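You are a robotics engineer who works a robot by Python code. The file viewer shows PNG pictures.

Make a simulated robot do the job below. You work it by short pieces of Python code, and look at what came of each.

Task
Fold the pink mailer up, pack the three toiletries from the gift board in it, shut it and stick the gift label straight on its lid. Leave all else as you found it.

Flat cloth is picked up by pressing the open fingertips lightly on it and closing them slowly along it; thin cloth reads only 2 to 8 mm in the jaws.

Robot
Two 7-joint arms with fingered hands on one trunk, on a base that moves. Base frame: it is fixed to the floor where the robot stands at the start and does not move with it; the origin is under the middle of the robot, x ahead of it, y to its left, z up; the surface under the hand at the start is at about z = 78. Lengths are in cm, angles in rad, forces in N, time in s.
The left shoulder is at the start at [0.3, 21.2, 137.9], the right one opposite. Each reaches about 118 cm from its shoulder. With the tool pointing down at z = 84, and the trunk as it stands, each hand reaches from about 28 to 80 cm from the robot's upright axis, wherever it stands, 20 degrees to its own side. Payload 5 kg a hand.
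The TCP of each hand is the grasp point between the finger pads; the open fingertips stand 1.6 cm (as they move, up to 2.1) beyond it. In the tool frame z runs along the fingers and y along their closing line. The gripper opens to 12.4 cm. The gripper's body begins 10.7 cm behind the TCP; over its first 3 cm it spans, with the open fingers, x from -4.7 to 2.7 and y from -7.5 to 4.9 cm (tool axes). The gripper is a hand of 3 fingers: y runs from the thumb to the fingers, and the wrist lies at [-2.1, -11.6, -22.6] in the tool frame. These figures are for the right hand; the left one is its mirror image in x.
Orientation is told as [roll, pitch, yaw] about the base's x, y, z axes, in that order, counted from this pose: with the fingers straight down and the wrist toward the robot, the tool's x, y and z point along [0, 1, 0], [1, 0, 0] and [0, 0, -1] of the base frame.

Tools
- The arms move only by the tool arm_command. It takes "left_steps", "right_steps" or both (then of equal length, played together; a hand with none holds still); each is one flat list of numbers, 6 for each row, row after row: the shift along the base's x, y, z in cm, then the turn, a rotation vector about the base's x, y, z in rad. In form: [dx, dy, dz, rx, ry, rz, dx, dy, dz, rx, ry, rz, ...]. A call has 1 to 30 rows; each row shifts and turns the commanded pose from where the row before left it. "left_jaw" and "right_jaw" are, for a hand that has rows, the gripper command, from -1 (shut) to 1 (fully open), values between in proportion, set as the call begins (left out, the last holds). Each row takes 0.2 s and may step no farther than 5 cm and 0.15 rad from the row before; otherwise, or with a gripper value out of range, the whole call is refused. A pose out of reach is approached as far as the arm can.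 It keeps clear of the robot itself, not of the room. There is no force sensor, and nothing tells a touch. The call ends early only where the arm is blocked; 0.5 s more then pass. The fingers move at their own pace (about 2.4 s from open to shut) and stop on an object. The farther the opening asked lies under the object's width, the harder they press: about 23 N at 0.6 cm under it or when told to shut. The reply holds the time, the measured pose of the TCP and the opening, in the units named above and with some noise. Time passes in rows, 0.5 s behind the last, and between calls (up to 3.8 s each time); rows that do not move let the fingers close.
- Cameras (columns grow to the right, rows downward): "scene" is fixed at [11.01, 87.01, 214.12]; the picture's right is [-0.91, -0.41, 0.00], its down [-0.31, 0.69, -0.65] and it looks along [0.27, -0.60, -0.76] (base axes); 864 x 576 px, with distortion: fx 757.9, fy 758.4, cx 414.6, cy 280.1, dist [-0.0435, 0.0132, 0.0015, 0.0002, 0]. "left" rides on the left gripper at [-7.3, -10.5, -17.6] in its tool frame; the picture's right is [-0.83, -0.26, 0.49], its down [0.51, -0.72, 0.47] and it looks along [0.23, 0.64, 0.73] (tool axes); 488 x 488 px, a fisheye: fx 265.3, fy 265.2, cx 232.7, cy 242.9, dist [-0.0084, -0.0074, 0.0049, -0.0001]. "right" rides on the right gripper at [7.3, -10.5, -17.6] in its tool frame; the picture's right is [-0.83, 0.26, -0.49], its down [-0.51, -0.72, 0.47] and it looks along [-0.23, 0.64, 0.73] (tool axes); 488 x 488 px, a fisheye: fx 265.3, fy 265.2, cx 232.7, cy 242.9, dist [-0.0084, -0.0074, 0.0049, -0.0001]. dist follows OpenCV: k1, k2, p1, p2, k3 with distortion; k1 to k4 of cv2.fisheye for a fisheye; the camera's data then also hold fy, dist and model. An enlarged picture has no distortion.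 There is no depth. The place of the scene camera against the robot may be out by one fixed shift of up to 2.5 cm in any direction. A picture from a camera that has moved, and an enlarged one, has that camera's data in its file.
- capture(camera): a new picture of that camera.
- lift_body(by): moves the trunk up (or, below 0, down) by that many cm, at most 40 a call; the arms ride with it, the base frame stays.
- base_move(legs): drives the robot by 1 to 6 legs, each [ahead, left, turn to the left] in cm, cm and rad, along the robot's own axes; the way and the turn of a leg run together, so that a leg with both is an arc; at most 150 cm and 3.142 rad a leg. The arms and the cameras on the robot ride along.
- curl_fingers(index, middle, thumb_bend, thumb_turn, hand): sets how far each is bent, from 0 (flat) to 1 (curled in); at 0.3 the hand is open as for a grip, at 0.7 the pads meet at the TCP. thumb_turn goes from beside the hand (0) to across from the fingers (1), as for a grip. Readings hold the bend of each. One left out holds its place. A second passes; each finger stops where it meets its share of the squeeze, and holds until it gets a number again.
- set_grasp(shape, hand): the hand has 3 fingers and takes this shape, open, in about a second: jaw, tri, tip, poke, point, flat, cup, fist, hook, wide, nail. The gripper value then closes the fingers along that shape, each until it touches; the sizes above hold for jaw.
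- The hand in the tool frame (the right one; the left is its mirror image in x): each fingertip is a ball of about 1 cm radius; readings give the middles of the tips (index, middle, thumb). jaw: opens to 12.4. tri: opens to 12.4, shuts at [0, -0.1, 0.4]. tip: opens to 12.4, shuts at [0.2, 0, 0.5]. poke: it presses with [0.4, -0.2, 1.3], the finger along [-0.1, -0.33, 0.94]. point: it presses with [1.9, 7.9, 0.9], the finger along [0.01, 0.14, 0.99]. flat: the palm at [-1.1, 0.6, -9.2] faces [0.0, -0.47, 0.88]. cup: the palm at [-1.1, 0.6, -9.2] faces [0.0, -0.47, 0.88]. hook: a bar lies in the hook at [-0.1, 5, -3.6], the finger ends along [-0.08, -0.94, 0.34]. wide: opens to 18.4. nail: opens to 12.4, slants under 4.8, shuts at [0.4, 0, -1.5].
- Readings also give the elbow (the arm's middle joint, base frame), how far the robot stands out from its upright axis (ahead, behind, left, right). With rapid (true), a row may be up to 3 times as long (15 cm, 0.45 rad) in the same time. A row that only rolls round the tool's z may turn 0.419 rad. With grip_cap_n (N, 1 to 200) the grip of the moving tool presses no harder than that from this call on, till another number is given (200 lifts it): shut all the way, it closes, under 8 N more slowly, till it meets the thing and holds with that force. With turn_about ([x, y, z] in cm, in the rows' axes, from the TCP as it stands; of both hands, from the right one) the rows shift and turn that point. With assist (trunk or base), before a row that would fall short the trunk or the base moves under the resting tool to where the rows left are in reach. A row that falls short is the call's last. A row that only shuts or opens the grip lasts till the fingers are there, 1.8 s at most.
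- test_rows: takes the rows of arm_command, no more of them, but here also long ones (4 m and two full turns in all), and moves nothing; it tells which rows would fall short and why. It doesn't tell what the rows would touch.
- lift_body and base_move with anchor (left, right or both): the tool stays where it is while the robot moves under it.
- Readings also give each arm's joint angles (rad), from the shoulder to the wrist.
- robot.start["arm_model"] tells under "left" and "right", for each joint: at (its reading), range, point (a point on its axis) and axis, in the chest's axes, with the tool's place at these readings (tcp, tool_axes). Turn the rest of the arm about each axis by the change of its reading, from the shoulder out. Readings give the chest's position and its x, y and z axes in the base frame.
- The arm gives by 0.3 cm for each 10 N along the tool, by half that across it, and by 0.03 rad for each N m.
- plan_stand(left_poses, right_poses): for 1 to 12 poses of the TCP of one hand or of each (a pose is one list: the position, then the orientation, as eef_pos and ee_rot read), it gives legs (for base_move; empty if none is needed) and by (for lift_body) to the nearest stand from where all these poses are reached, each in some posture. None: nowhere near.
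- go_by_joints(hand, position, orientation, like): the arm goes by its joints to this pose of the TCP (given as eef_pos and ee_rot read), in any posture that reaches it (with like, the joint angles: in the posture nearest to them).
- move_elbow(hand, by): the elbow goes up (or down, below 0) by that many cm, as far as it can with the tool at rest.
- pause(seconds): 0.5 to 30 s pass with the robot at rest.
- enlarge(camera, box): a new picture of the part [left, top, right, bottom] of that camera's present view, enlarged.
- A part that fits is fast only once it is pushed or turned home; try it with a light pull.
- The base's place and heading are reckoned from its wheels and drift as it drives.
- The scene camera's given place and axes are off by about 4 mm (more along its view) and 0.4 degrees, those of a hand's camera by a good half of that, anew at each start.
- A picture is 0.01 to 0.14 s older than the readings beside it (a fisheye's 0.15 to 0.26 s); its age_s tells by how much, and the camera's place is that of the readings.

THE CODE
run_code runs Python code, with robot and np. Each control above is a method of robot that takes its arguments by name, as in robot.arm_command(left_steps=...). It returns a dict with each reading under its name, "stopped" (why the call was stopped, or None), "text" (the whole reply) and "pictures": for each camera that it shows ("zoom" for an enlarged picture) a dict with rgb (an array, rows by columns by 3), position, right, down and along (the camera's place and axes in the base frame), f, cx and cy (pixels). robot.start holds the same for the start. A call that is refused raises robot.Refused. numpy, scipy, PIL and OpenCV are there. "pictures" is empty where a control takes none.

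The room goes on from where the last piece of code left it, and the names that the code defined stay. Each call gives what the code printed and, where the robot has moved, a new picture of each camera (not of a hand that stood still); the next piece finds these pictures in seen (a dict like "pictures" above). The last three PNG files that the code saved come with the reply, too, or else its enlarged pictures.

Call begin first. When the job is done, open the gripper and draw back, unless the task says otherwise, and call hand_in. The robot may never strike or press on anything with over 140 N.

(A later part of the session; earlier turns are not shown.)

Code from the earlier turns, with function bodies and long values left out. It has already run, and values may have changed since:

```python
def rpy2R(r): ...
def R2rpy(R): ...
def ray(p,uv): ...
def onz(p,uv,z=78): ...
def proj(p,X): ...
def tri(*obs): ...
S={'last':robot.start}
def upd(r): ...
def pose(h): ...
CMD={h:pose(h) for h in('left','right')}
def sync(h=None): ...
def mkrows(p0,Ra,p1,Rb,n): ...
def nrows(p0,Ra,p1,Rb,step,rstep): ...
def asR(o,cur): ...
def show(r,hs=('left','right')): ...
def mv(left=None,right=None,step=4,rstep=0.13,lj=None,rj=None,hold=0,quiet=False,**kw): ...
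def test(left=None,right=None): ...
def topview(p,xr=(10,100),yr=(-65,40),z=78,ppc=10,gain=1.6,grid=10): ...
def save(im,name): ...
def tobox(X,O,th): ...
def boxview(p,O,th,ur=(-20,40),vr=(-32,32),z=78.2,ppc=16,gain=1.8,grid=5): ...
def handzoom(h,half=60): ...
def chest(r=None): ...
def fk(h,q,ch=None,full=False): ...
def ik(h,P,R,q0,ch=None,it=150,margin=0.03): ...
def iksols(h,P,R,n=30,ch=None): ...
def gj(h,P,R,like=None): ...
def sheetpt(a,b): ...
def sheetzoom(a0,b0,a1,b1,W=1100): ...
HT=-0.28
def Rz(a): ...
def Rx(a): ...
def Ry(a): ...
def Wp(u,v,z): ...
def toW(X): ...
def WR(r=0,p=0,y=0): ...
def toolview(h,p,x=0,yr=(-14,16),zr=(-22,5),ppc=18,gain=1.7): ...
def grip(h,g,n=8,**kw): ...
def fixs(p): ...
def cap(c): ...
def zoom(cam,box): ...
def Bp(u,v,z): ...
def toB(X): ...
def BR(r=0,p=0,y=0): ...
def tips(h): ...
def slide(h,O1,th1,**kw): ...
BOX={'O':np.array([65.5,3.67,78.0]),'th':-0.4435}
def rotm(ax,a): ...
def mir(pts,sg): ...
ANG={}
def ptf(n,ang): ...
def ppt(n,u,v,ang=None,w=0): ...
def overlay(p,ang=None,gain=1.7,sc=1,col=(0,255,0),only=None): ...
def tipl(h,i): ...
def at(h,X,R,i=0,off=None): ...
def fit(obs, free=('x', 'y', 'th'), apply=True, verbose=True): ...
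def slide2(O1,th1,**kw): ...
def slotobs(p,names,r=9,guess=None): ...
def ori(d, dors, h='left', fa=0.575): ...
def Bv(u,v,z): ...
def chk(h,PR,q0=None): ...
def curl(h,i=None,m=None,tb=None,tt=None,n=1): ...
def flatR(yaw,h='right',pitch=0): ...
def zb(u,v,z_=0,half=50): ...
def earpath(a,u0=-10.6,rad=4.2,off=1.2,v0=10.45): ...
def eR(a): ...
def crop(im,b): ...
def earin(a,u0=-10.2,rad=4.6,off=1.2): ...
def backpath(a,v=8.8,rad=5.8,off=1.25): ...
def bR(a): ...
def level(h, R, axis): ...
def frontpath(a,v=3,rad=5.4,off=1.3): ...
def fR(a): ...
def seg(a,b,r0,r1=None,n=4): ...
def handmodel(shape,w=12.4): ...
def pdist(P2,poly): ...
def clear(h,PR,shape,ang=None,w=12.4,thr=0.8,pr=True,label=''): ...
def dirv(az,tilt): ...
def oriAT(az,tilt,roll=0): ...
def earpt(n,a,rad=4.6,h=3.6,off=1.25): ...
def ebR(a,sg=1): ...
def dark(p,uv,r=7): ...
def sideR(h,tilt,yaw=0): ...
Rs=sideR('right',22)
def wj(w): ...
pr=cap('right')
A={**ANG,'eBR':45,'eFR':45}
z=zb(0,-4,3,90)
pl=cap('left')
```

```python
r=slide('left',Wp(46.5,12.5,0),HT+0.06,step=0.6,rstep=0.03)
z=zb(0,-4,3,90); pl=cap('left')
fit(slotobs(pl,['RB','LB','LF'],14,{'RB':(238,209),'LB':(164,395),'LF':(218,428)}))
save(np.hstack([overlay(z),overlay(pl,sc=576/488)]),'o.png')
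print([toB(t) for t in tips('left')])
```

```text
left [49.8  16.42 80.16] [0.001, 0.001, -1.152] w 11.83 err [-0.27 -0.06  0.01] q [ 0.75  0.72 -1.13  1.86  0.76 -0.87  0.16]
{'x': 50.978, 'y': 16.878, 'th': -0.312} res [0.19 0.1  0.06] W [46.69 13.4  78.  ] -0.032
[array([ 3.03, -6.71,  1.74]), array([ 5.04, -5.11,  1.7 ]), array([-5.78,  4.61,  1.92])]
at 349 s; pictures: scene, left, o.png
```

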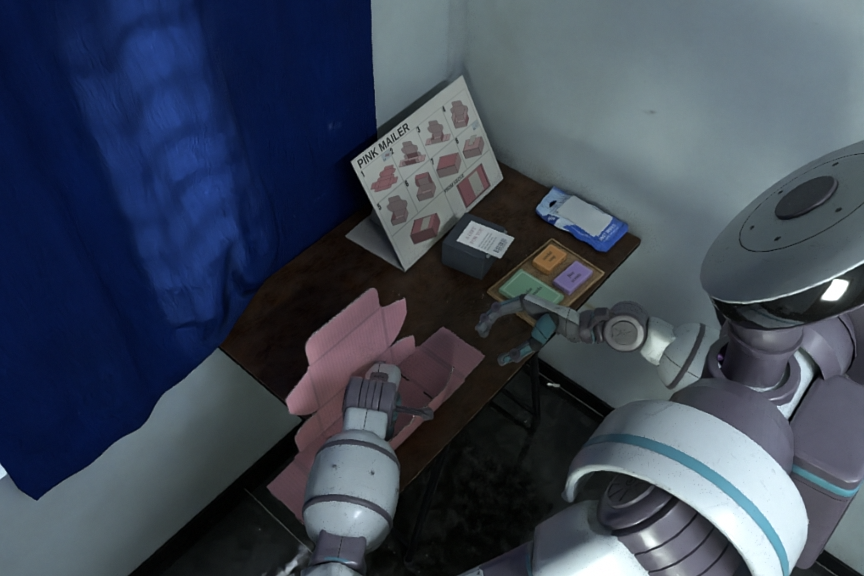

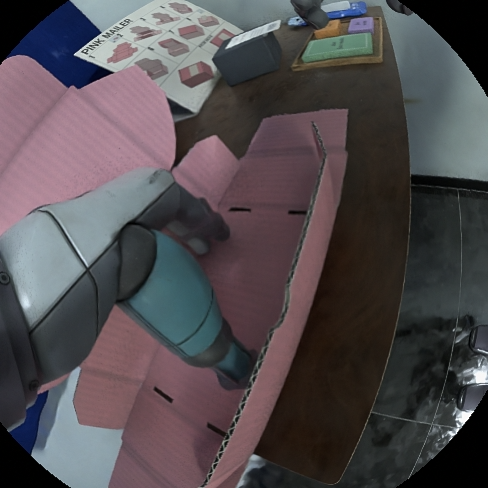

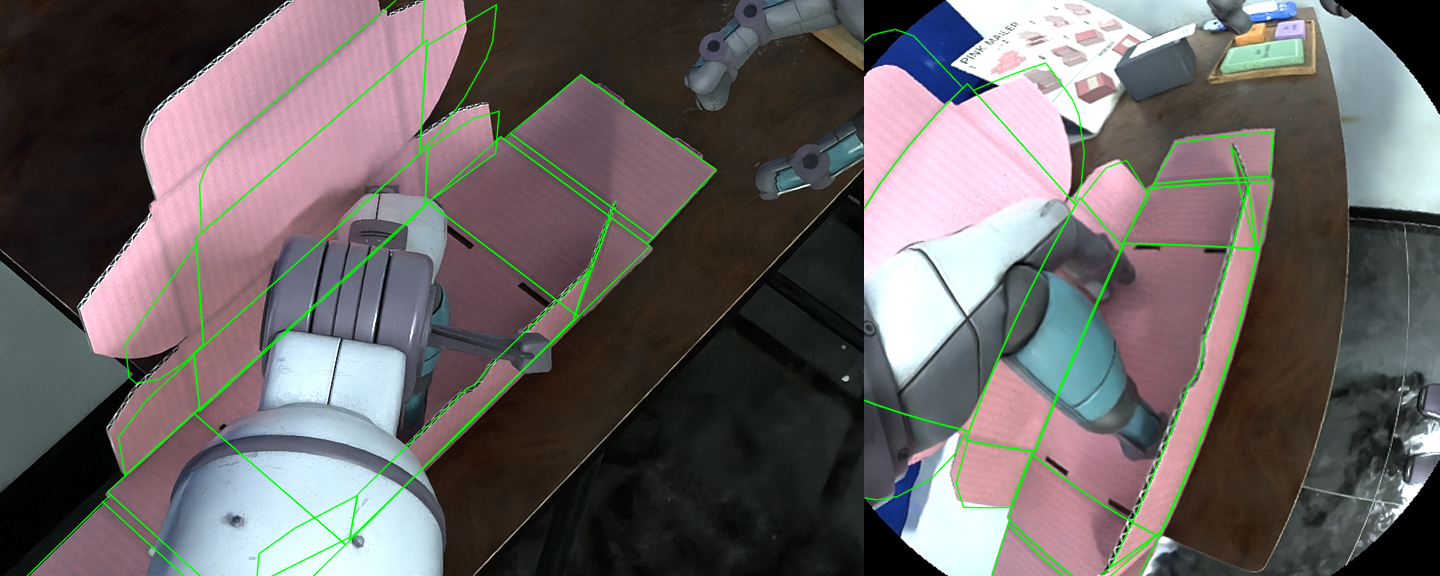

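```python
def needle(h):
    r=upd(robot.set_grasp(shape='poke',hand=h)); r=upd(robot.pause(seconds=2.0))
    for k in range(12):
        r=upd(robot.curl_fingers(hand=h,index=0))
        if r[h+'_bend'][0]<0.015: break
    r=upd(robot.pause(seconds=0.7)); print(' needle',h,r[h+'_bend'],r[h+'_fingertips']); return tipl(h,0)
P,R=CMD['left']
r=mv(left=[(P+[0,0,0.3],Rz(-0.12)@R),(P+Bv(0,3.2,0.3),Rz(-0.12)@R),(P+Bv(0,3.2,0),R),(P+Bv(0,3.2,-0.5),R)],step=0.8,rstep=0.04)
r=mv(right=(Bp(4,-27,16),oriAT(80,45)))
IR=needle('right')
z=zb(0,-4,3,90); pl=cap('left')
fit(slotobs(z,['RB','RF'],18)+[(z,'iR',6.1,-26,tuple(proj(z,ppt('iR',6.1,-26))[0]))][:0])
save(np.hstack([overlay(z),overlay(pl,sc=576/488)]),'o.png')
print([toB(t) for t in tips('left')],toW(S['last']['right_elbow']))
```

```text
left [50.79 19.4  79.86] [-0.001, -0.003, -1.148] w 11.82 err [-0.26 -0.12  0.21] q [ 0.75  0.78 -1.13  1.86  0.81 -0.83  0.13]
  right [46.41 -9.82 93.9 ] [-0.001, 0.212, 1.081] w 6.0 err [-0.09  0.23 -0.1 ] q [ 0.82  0.79 -0.76  1.78  1.29 -1.42 -0.67]
 needle right [0.0, 0.93, 1.0, 0.97] [[1.55, 12.07, -3.36], [-1.31, -0.39, -5.73], [1.33, -0.07, -4.8]]
{'x': 50.946, 'y': 16.924, 'th': -0.301} res [0.05 0.04] W [46.65 13.44 78.  ] -0.021
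[array([ 3.19, -3.59,  1.41]), array([ 5.16, -1.98,  1.27]), array([-5.61,  7.78,  1.44])] [ 14.72 -45.48 111.98]
at 371 s; pictures: scene, right, left, o.png
```

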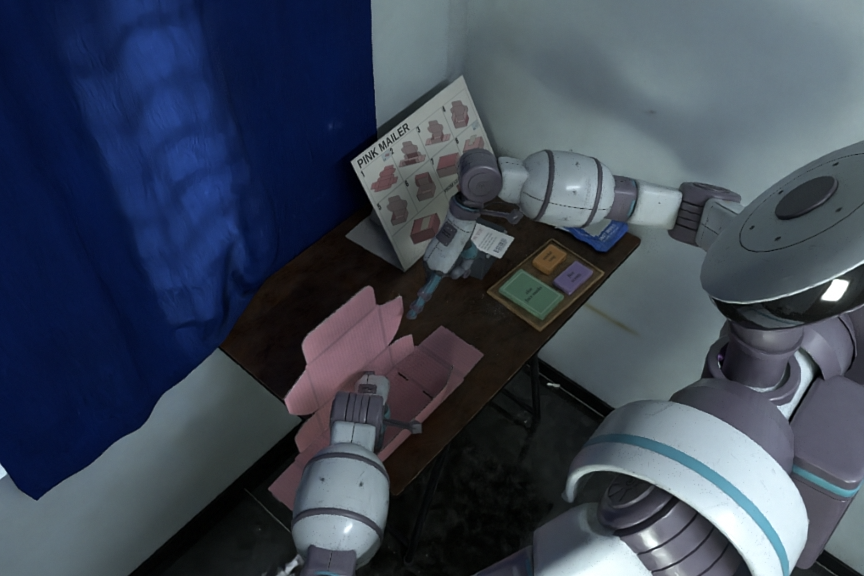

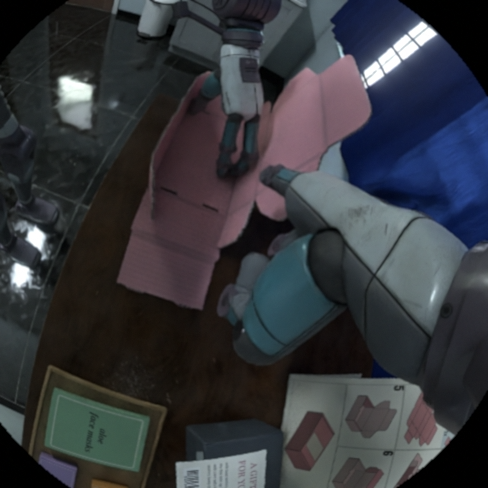

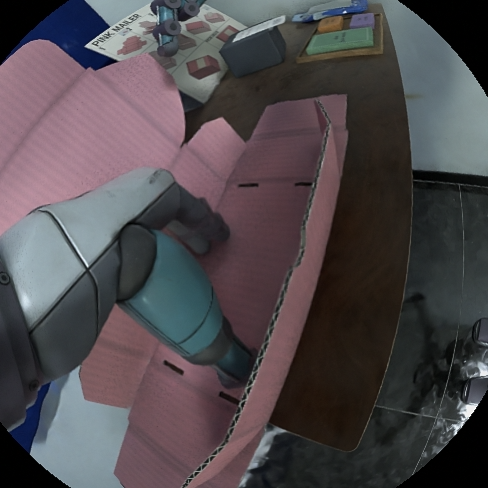

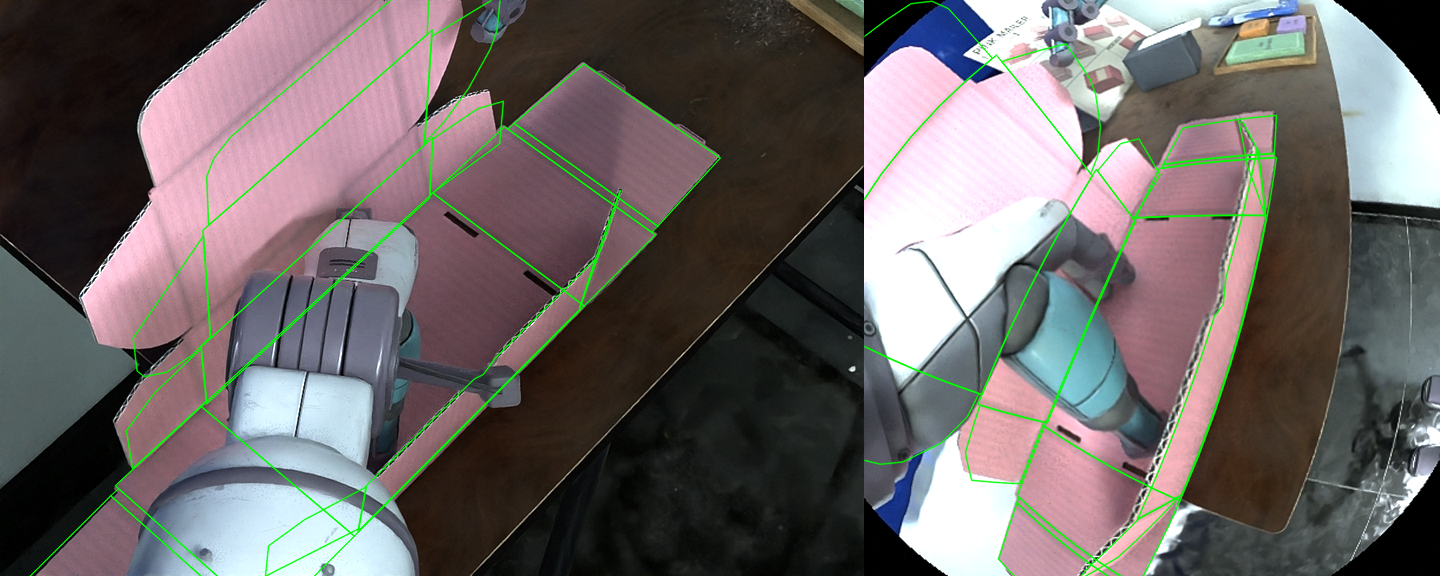

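```python
ANG.update(B=85,F=82,eBR=6)
for a in (-18,0,45,90,130): clear('right',at('right',earpt('eBR',a,4.8,2.2),ebR(a),off=IR),'needle',{'eBR':max(a,0)},label=a)
r=mv(right=[at('right',Bp(10.5,-21,7),ebR(0),off=IR),at('right',earpt('eBR',-16,4.8,2.2),ebR(0),off=IR)],step=2.5)
r=mv(right=[at('right',earpt('eBR',a,4.8,2.2),ebR(a),off=IR) for a in (0,15,30,45)],step=0.8)
z1=zb(0,-6,3,80)
r=mv(right=[at('right',earpt('eBR',a,4.8,2.2),ebR(a),off=IR) for a in (60,75)],step=0.8)
z=zb(0,-6,3,80); pl=cap('left')
save(np.hstack([overlay(z1,{**ANG,'eBR':45})[:,200:],overlay(z,{**ANG,'eBR':75})[:,200:]]),'o.png')
```

```text
-18 [('index', 'table', 0.58)]
0 [('index', 'eBR', 0.12), ('index', 'table', 0.7)]
45 [('index', 'eBR', 0.08), ('index', 'oR', 0.79)]
90 [('index', 'eBR', 0.05)]
130 [('index', 'eBR', 0.06)]
  right [ 54.34 -12.47  79.49] [0.005, 0.216, 1.35] w 10.62 err [-0.07  0.    0.16] q [ 0.87  0.57 -0.85  1.27  1.29 -1.36 -1.22]
  right [ 47.4  -10.37  79.77] [0.006, 0.213, 1.176] w 10.52 err [-0.06  0.23  0.  ] q [ 0.73  0.7  -0.81  1.55  1.23 -1.29 -0.94]
  right [43.06 -6.95 80.7 ] [-0.001, 0.27, 0.911] w 10.78 err [-0.12  0.09  0.05] q [ 0.65  0.75 -0.82  1.76  1.05 -1.26 -0.51]
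at 378 s; pictures: scene, right, o.png
```

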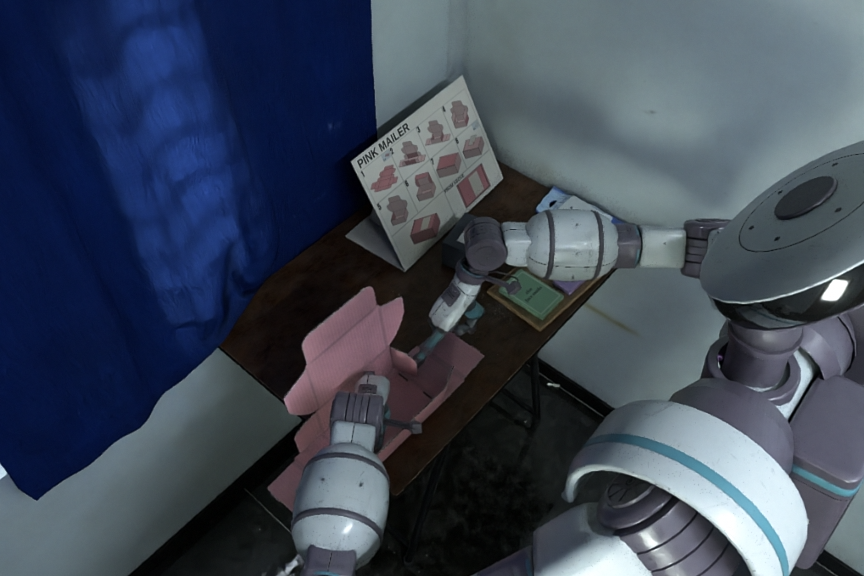

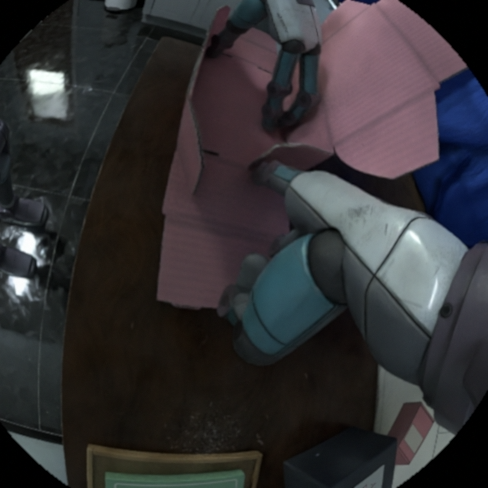

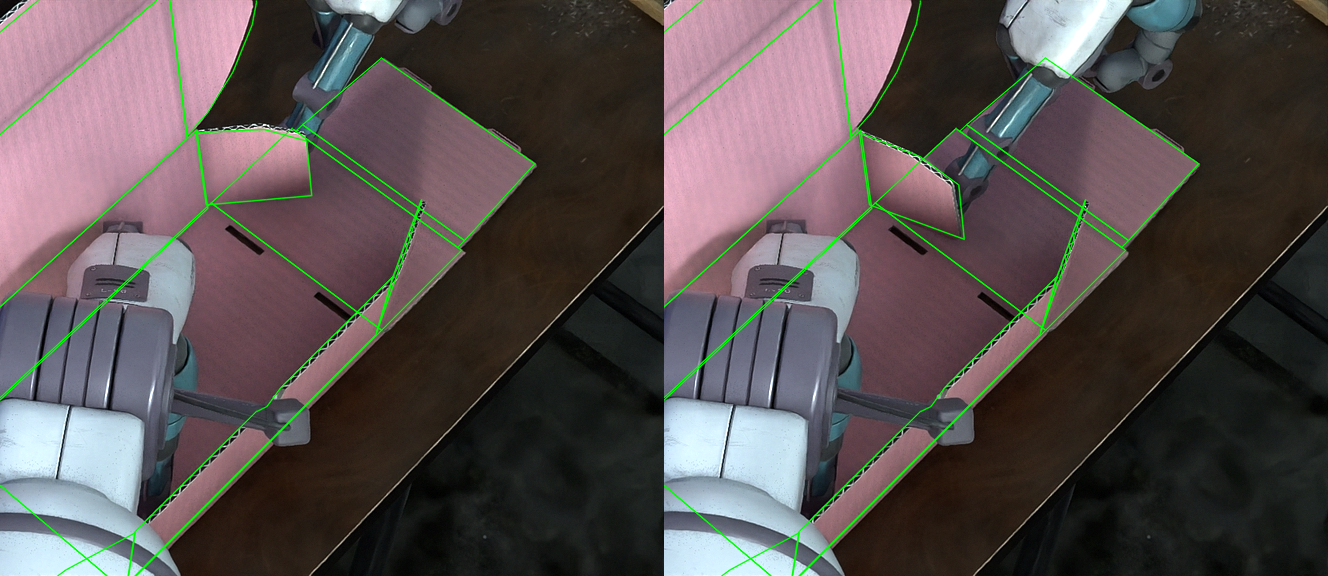

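```python
r=mv(right=[at('right',earpt('eBR',a,4.8,2.2),ebR(a),off=IR) for a in (90,105,120,134)],step=0.8,hold=2)
z1=zb(0,-6,3,80)
r=mv(right=[at('right',earpt('eBR',a,4.8,2.2),ebR(a),off=IR) for a in (115,95,75,60)],step=1.2)
z=zb(0,-6,3,80)
save(np.hstack([overlay(z1,{**ANG,'eBR':132})[:,200:],overlay(z,{**ANG,'eBR':88})[:,200:]]),'o.png')
```

```text
right [42.06 -0.12 82.07] [0.002, 0.381, 0.657] w 10.87 err [-0.1   0.25 -0.01] q [ 0.66  0.65 -0.86  1.85  0.84 -1.44 -0.09]
  right [45.15 -8.77 80.18] [0.001, 0.241, 1.047] w 10.59 err [ 0.03  0.24 -0.04] q [ 0.69  0.74 -0.82  1.66  1.15 -1.26 -0.72]
at 385 s; pictures: scene, right, o.png
```

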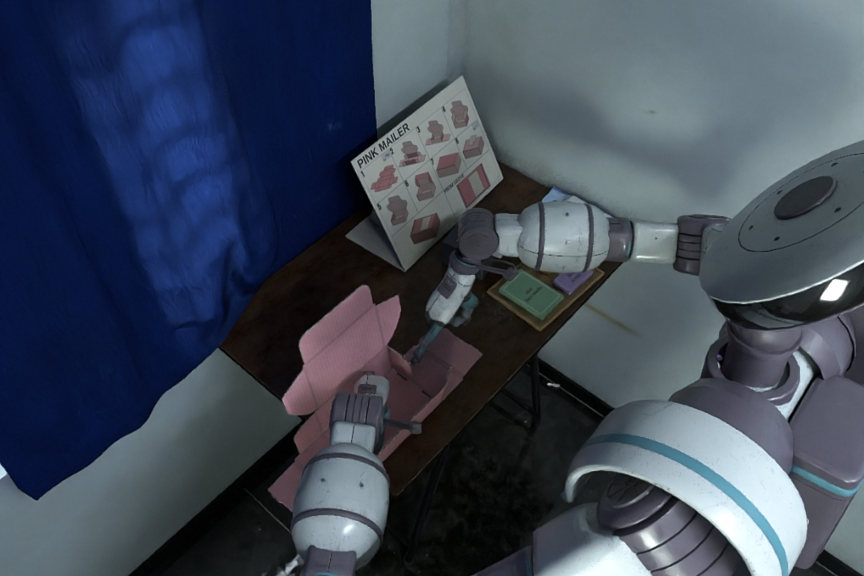

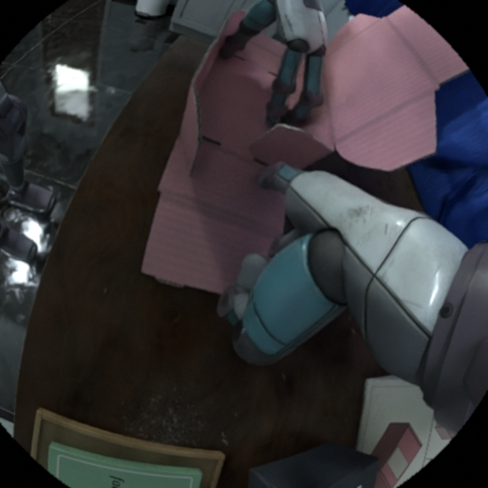

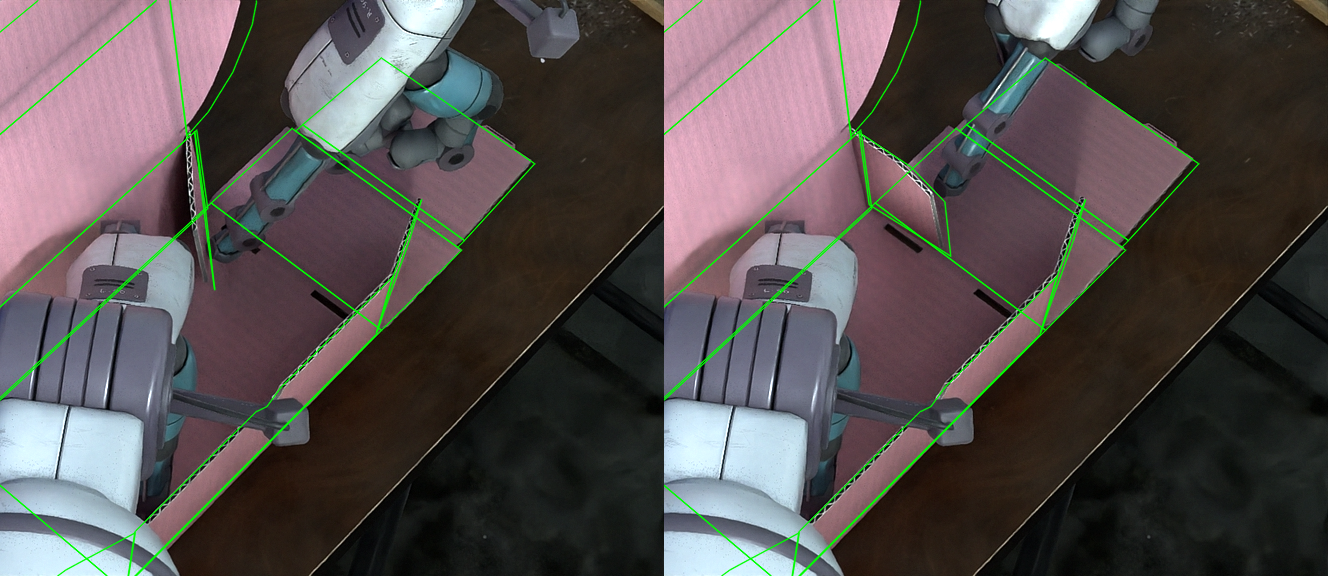

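```python
ANG.update(eBR=90)
r=mv(right=[(CMD['right'][0]+Bv(0,-5,3),None),at('right',Bp(-3,-24,12),oriAT(75,45),off=IR),at('right',Bp(-11,-20,9),oriAT(70,45),off=IR)],step=3)
PRl=(Bp(-0.3,2.6,1.65),BR(0,0,0.88)); chk('left',PRl); clear('left',PRl,'jaw')
t=test(left=[(Bp(-0.5,2.8,3),BR(0,0,0)),(Bp(-0.5,2.8,3),BR(0,0,1.15))])
r=mv(left=(CMD['left'][0]+[0,0,1.3],None),step=0.7)
r=grip('left',-0.4,8)
r=mv(left=[(Bp(-0.8,2.6,3),BR(0,0,0)),(Bp(-0.5,2.6,3),BR(0,0,1.15))])
r=grip('left',1,10)
z=zb(0,-4,3,90); pl=cap('left')
save(np.hstack([overlay(z),overlay(pl,sc=576/488)]),'o.png')
print([toB(t) for t in tips('left')])
```

```text
right [28.14 -9.66 86.2 ] [0.0, 0.207, 0.919] w 10.59 err [-0.02  0.14 -0.03] q [ 0.39  1.1  -0.68  2.13  1.16 -1.11 -0.44]
left e 0.0 q [ 0.44  0.28 -0.76  1.82 -0.25 -1.85  1.5 ] mg 0.15 elbow [-40.44  25.42  15.72] wrist [-9.33 -4.96 24.19]
 [('index', 'base', -0.24), ('index', 'B', 0.62), ('index', 'table', -0.0), ('middle', 'base', -0.24), ('middle', 'oL', 0.68), ('middle', 'table', -0.0), ('thumb', 'base', 0.01), ('thumb', 'F', 0.56), ('thumb', 'table', 0.25)]
every row is in reach
left fingertips at the last pose, as now bent (base frame): [[56.5, 24.4, 80.7], [54.7, 26.0, 80.6], [46.4, 14.3, 80.8]]
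  left [50.89 19.45 80.95] [-0.002, -0.001, -1.145] w 12.35 err [-0.16 -0.07  0.  ] q [ 0.76  0.79 -1.12  1.88  0.81 -0.85  0.14]
  left [51.12 19.47 81.06] [0.003, -0.005, 0.848] w 3.66 err [-0.12 -0.09  0.06] q [ 0.43  0.16 -0.68  1.77 -0.38 -2.01  1.6 ]
[array([3.09, 8.56, 2.72]), array([0.94, 9.67, 2.55]), array([-3.5 , -4.2 ,  2.79])]
at 400 s; pictures: scene, right, left, o.png
```

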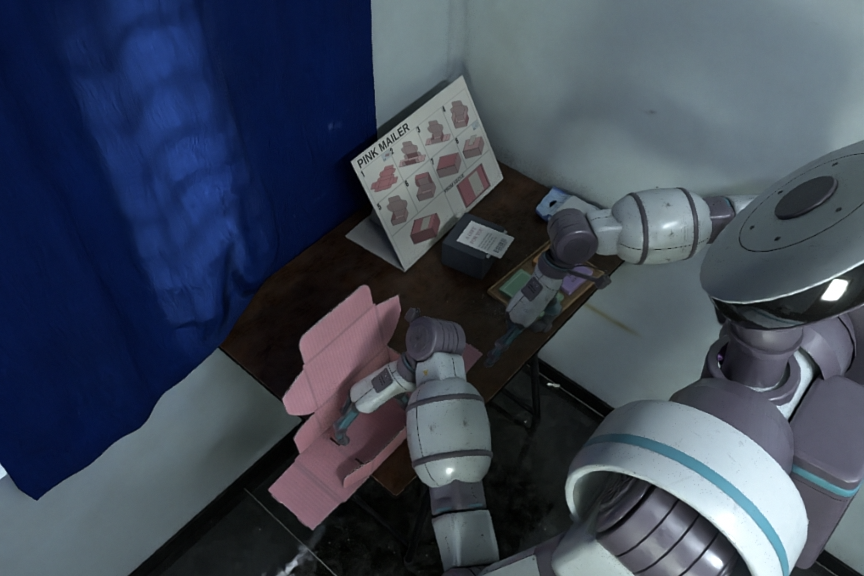

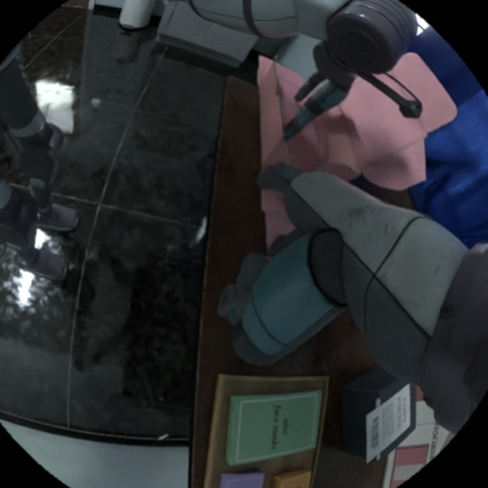

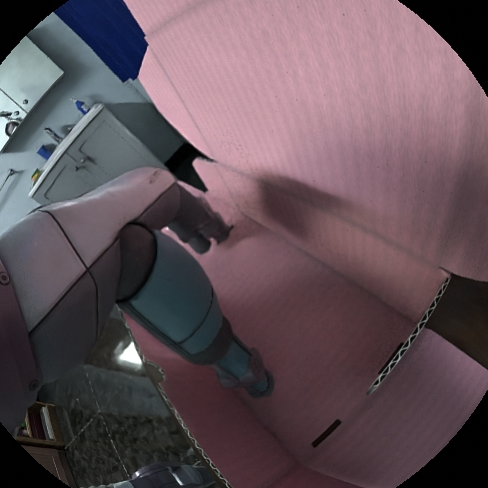

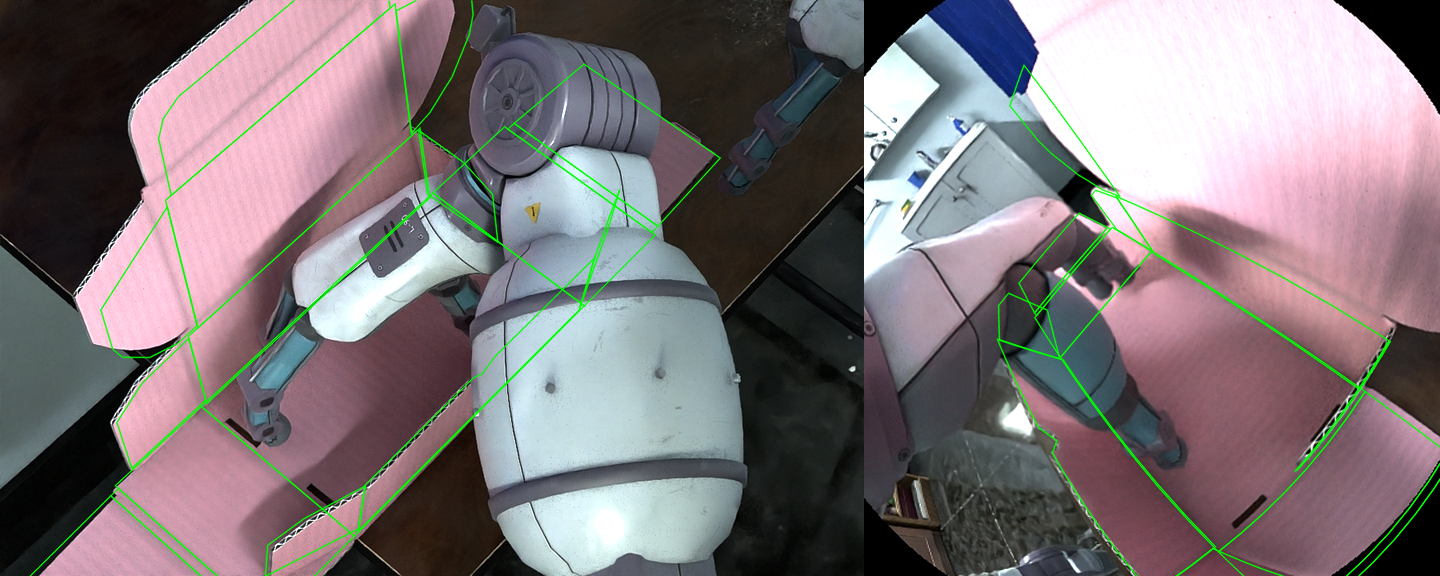

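```python
fit(slotobs(pl,['RF'],16,{'RF':(326,433)})+[(z,'iL',6.1,26,tuple(proj(z,ppt('iL',6.1,26))[0]))][:0]+[(z,'oL',6.7,18.2,(114,490)),(z,'iR',-6.1,-26,(716,159)),(z,'base',-2.2,10.22,(309,486))])
r=mv(left=[(Bp(-0.45,2.6,2.3),BR(0,0,0.84)),(Bp(-0.45,2.6,1.65),BR(0,0,0.84))],step=0.6,rstep=0.05)
ANG.update(B=83,F=83)
def efR(a,sg=1): return oriAT(sg*np.interp(a,[0,45,135],[72,80,85]),np.interp(a,[0,45,135],[42,42,48]))
for a in (0,25,60,90,115,134): clear('right',at('right',earpt('eFR',a,4.8,2.3),efR(a),off=IR),'needle',{'eFR':max(a,23)},label=a)
r=mv(right=[at('right',earpt('eFR',0,4.8,2.3)+Bv(-1.5,-1.5,3),efR(0),off=IR),at('right',earpt('eFR',5,4.8,2.3),efR(0),off=IR)],step=2)
r=mv(right=[at('right',earpt('eFR',a,4.8,2.3),efR(a),off=IR) for a in (15,30,45,60,75)],step=0.8)
z=zb(0,-6,3,80); pl=cap('left')
save(np.hstack([overlay(z,{**ANG,'eFR':75}),overlay(pl,{**ANG,'eFR':75},sc=576/488)]),'o.png')
```

```text
{'x': 50.976, 'y': 17.099, 'th': -0.293} res [0.08 0.02 0.12 0.09] W [46.63 13.62 78.  ] -0.013
  left [51.12 19.48 79.89] [0.0, -0.005, 0.548] w 12.24 err [-0.18 -0.24  0.24] q [ 0.4   0.26 -0.72  1.84 -0.29 -1.83  1.44]
0 [('index', 'table', 0.76)]
25 [('index', 'eFR', 0.09), ('index', 'oR', 0.78)]
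60 [('index', 'eFR', 0.02)]
90 [('index', 'eFR', 0.0)]
115 [('index', 'eFR', 0.01)]
134 [('index', 'eFR', 0.02)]
  right [33.23 -6.31 78.73] [0.008, 0.163, 0.958] w 10.59 err [-0.02  0.13 -0.15] q [ 0.43  0.92 -0.76  1.95  1.11 -1.08 -0.56]
  right [40.78 -6.35 79.77] [0.008, 0.195, 1.136] w 11.23 err [ 0.01  0.09 -0.18] q [ 0.62  0.79 -0.82  1.77  1.19 -1.22 -0.77]
at 406 s; pictures: scene, right, left, o.png
```

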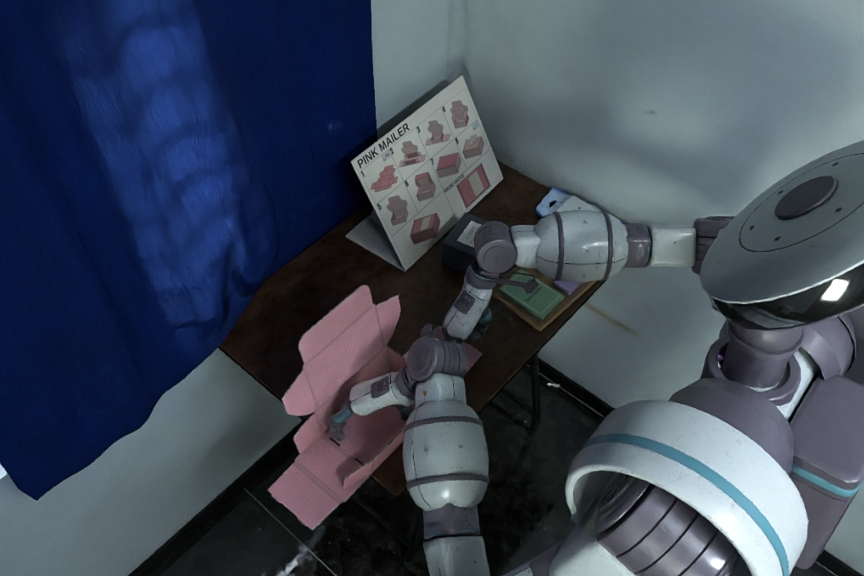

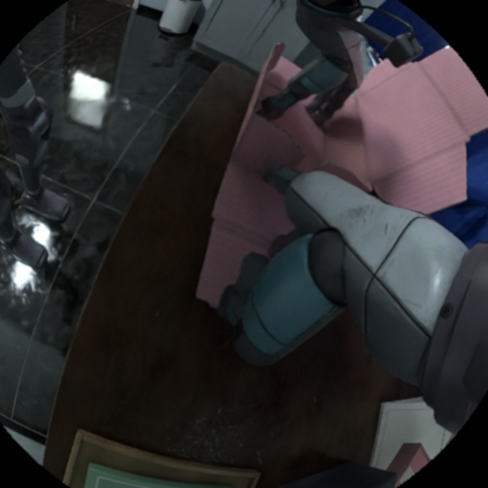

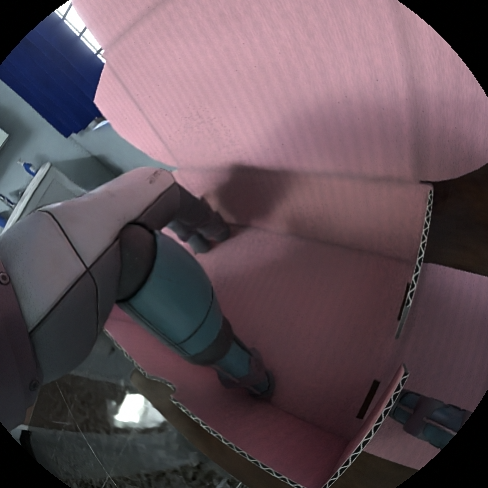

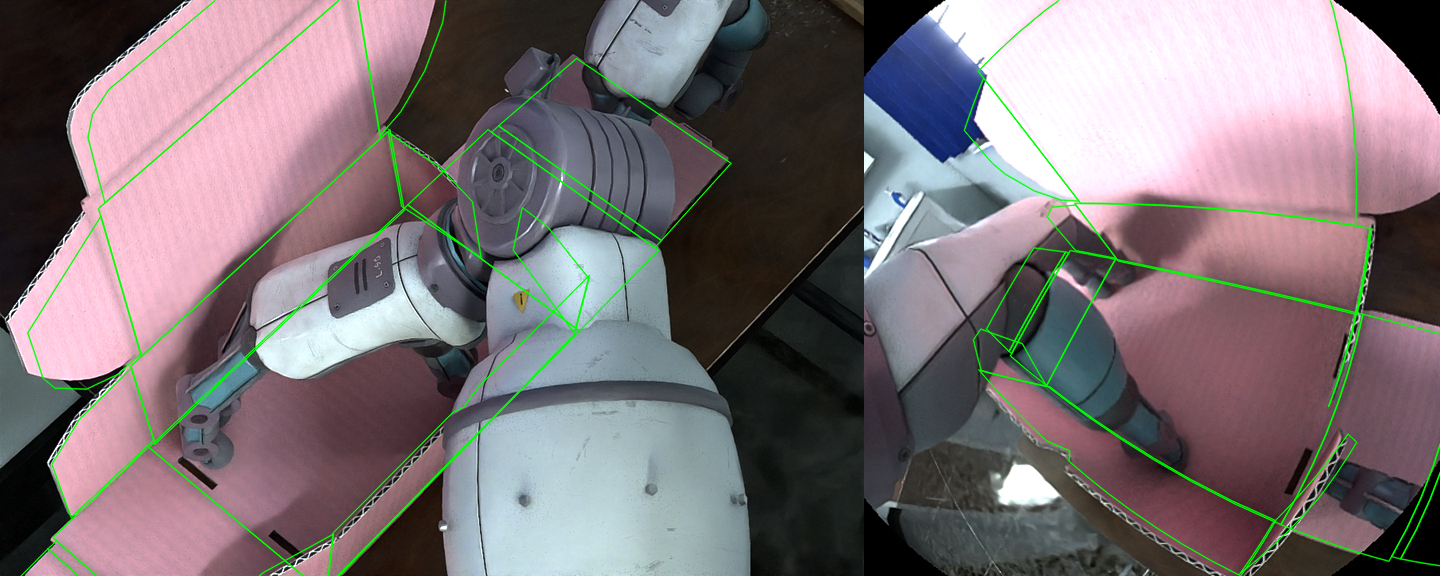

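```python
r=mv(right=[at('right',earpt('eFR',a,4.8,2.3),efR(a),off=IR) for a in (90,105,120,132)],step=0.8,hold=2)
p1=cap('left')
r=mv(right=[at('right',earpt('eFR',a,4.8,2.3),efR(a),off=IR) for a in (115,95,75,60)],step=1.2)
r=mv(right=(CMD['right'][0]+Bv(0,-4,3),None),step=2)
p2=cap('left')
save(np.hstack([overlay(p1,{**ANG,'eFR':132},sc=1.5),overlay(p2,{**ANG,'eFR':90},sc=1.5)]),'o.png')
```

```text
right [42.87 -2.   80.8 ] [-0.001, 0.254, 1.184] w 10.71 err [-0.    0.17  0.01] q [ 0.69  0.7  -0.88  1.77  1.1  -1.31 -0.71]
  right [39.5  -7.07 79.4 ] [0.002, 0.177, 1.115] w 10.92 err [-0.06  0.06 -0.23] q [ 0.58  0.82 -0.8   1.79  1.2  -1.19 -0.77]
  right [ 38.48 -10.77  82.53] [0.002, 0.174, 1.117] w 10.64 err [ 0.08  0.19 -0.1 ] q [ 0.58  0.89 -0.76  1.82  1.28 -1.21 -0.8 ]
at 412 s; pictures: scene, right, o.png
```

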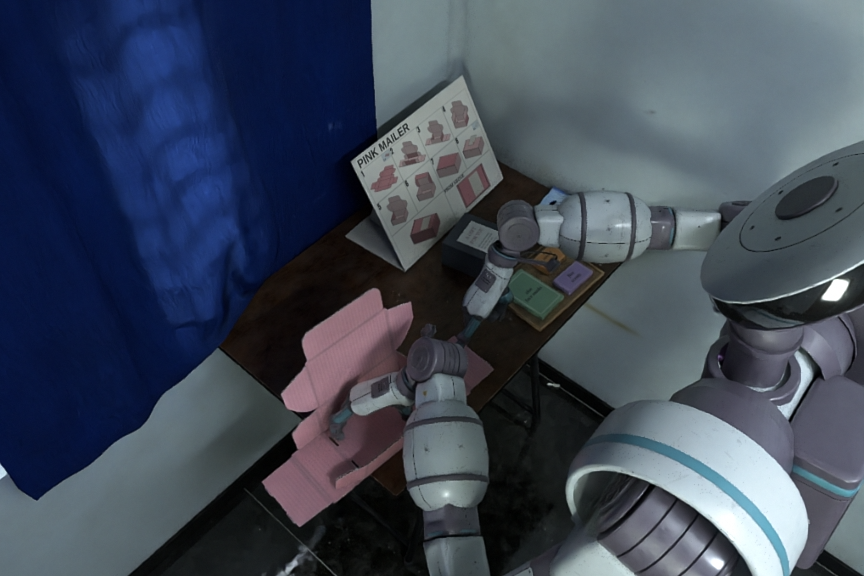

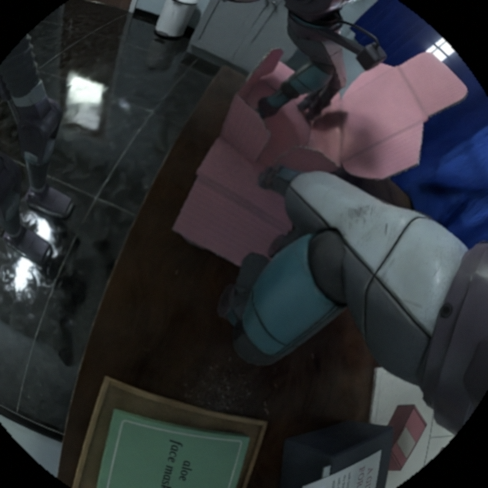

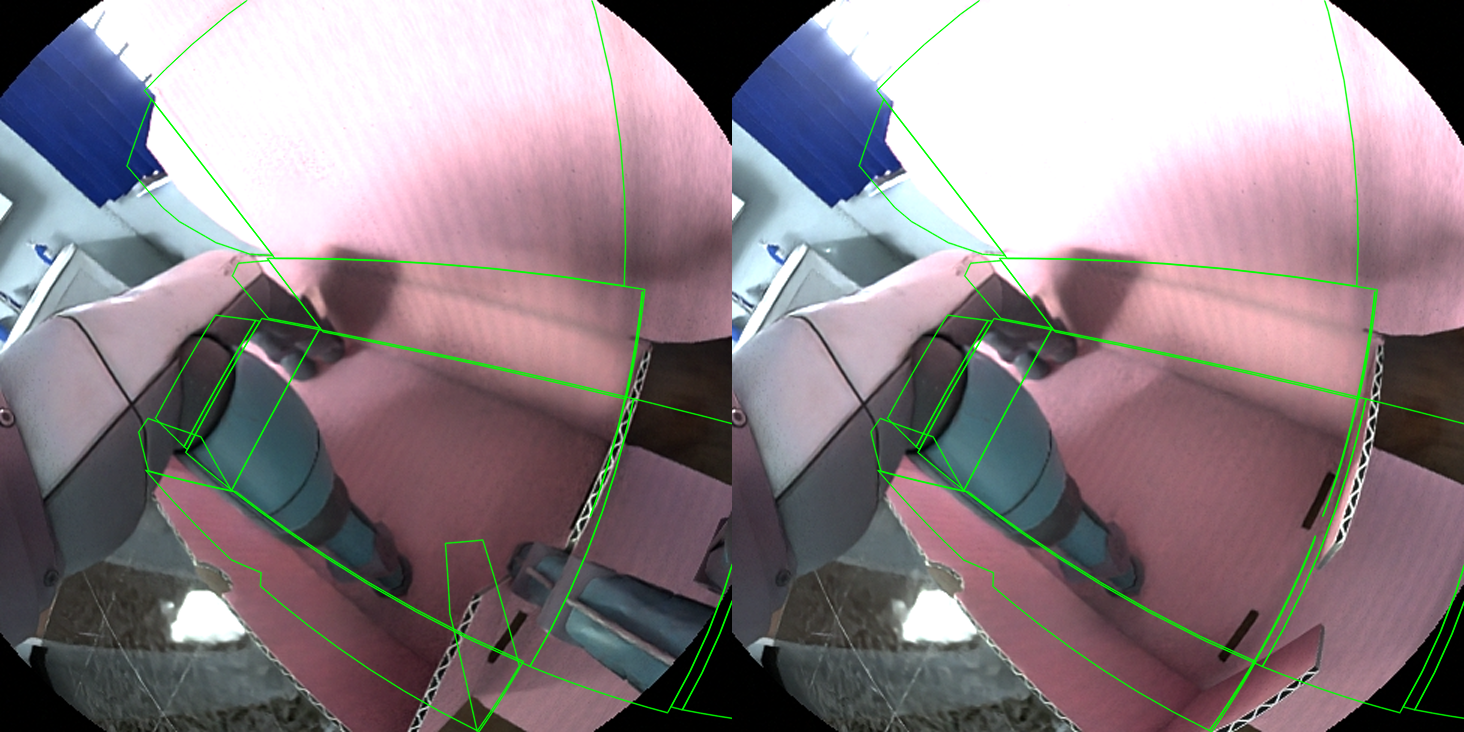

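```python
def unwedge(h):
    r=mv(**{h:(CMD[h][0]+[0,0,1.3],None)},step=0.7,quiet=True); grip(h,-0.4,8)
def wedge(h,psi,v,u=None,z=1.65):
    # psi sign gives the diagonal
    sg=np.sign(psi); u=-0.5 if u is None else u
    mv(**{h:(Bp(u-0.3,v,3),BR(0,0,sg*1.2))},quiet=True)
    grip(h,1,10)
    return mv(**{h:[(Bp(u,v,2.3),BR(0,0,psi)),(Bp(u,v,z),BR(0,0,psi))]},step=0.6,rstep=0.05)
unwedge('left')
pl=cap('left'); BOX['th']-=0.11
r=mv(left=[(Bp(-0.8,2.6,3),BR(0,0,0)),(Bp(-0.8,2.6,3),BR(0,0,-1.2))])
z=zb(0,-4,3,90); pl=cap('left')
save(np.hstack([overlay(z),overlay(pl,sc=576/488)]),'o.png')
```

```text
left [51.19 19.75 81.15] [0.002, -0.007, -1.601] w 3.77 err [-0.07 -0.05  0.15] q [ 0.82  0.76 -1.1   1.75  1.28 -0.9  -0.58]
at 421 s; pictures: scene, left, o.png
```

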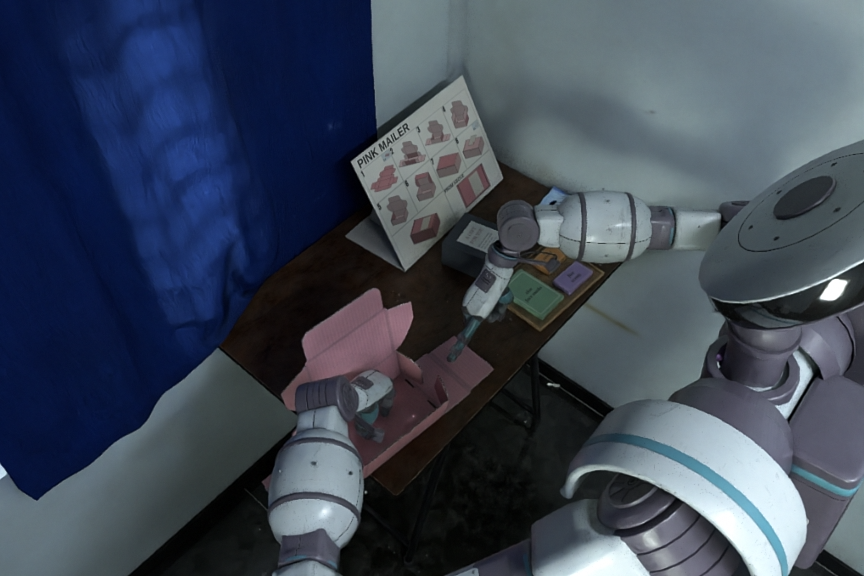

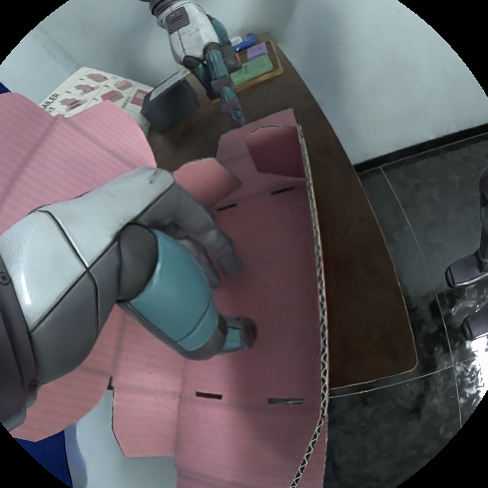

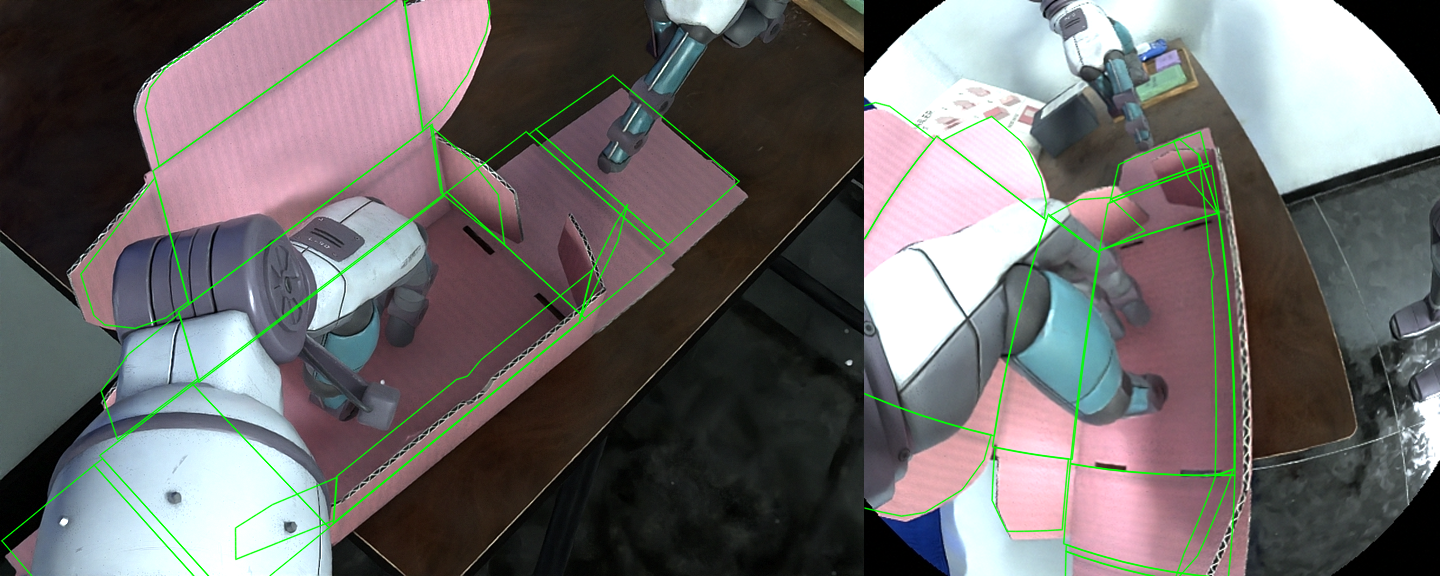

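```python
fit(slotobs(z,['RB'],18,{'RB':(479,240)})+[(z,'iR',-6.1,-26,(748,195)),(z,'oR',-6.7,-18.2,(675,268))]+slotobs(pl,['LB','LF','RF'],18,{'LB':(208,396),'LF':(285,401),'RF':(283,191)}))
fit([(z,'F',-14,1,(483,395)),(z,'F',-14,-1,(495,378)),(z,'F',-14,-10.45,(604,289)),(z,'eFR',-12.15,-16.8,(569,213)),(z,'B',14.15,-10.45,(438,137)),(z,'eBR',12.3,-16.8,(516,193)),(z,'lid',27.15,9.65,(148,173)),(z,'dL',24.3,16.2,(68,270))],free=('B','F','eBR','eFR','lid','dL'))
save(np.hstack([overlay(z),overlay(pl,sc=576/488)]),'o.png')
```

```text
{'x': 50.156, 'y': 17.838, 'th': -0.412} res [0.09 0.07 0.16 0.1  0.13 0.18] W [45.64 14.1  78.  ] -0.132
{'B': 81.558, 'F': 78.721, 'eBR': 79.326, 'eFR': 65.877, 'lid': -1.339, 'dL': 0.864} res [0.95 0.24 0.19 0.07 0.14 0.08 0.01 0.02] W [45.64 14.1  78.  ] -0.132
at 421 s; pictures: o.png
```

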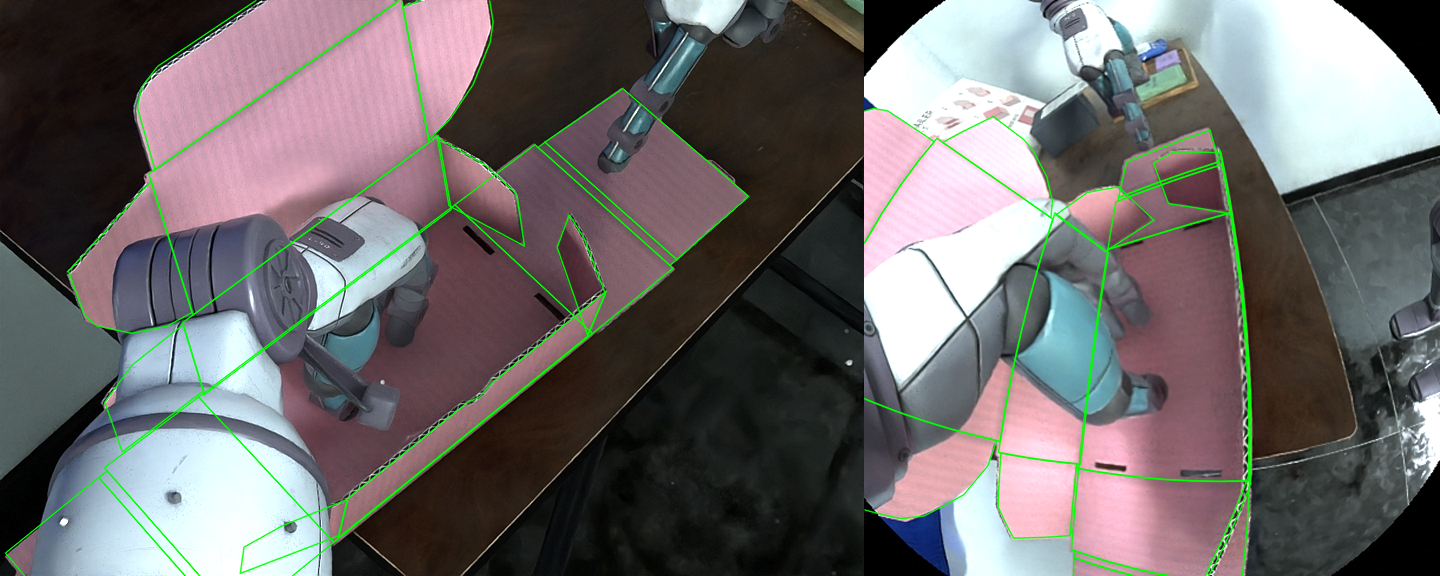

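```python
r=wedge('left',-0.86,2.6,u=-0.35)
print([toB(t) for t in tips('left')])
def efR(a,sg=1): return oriAT(sg*np.interp(a,[0,45,90,135],[72,80,90,100]),np.interp(a,[0,45,135],[42,42,46]))
for a in (50,90,115,134): clear('right',at('right',earpt('eFR',a,4.4,2.3),efR(a),off=IR),'needle',{'eFR':max(a,66)},label=a)
r=mv(right=[at('right',earpt('eFR',45,4.4,2.3)+Bv(0,-1,2),efR(45),off=IR),at('right',earpt('eFR',50,4.4,2.3),efR(50),off=IR)],step=2)
r=mv(right=[at('right',earpt('eFR',a,4.4,2.3),efR(a),off=IR) for a in (65,80,95,110,122,133)],step=0.8,hold=2)
z1=zb(0,-6,3,80)
r=mv(right=[at('right',earpt('eFR',a,4.4,2.3),efR(a),off=IR) for a in (115,95,75,60)],step=1.2)
z=zb(0,-6,3,80)
save(np.hstack([overlay(z1,{**ANG,'eFR':132})[:,200:],overlay(z,{**ANG,'eFR':88})[:,200:]]),'o.png')
```

```text
left [50.82 20.27 79.72] [-0.002, -0.006, -1.274] w 11.71 err [-0.06 -0.09  0.07] q [ 0.72  0.78 -1.06  1.83  0.95 -0.84 -0.12]
[array([ 3.48, -3.37,  1.39]), array([ 5.35, -1.9 ,  1.28]), array([-5.  ,  7.99,  1.42])]
50 []
90 [('index', 'eFR', -0.01)]
115 [('index', 'eFR', -0.03)]
134 [('index', 'eFR', -0.04)]
  right [34.78 -4.47 79.3 ] [0.004, 0.162, 1.002] w 10.63 err [-0.04  0.21 -0.21] q [ 0.48  0.88 -0.78  1.94  1.1  -1.12 -0.58]
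  right [42.29 -0.96 80.5 ] [0.006, 0.225, 1.32] w 10.69 err [-0.08  0.12 -0.11] q [ 0.7   0.69 -0.9   1.76  1.17 -1.32 -0.84]
  right [35.91 -4.48 79.68] [0.002, 0.171, 1.038] w 10.69 err [-0.11  0.2  -0.05] q [ 0.51  0.86 -0.8   1.91  1.12 -1.15 -0.61]
at 438 s; pictures: scene, right, left, o.png
```

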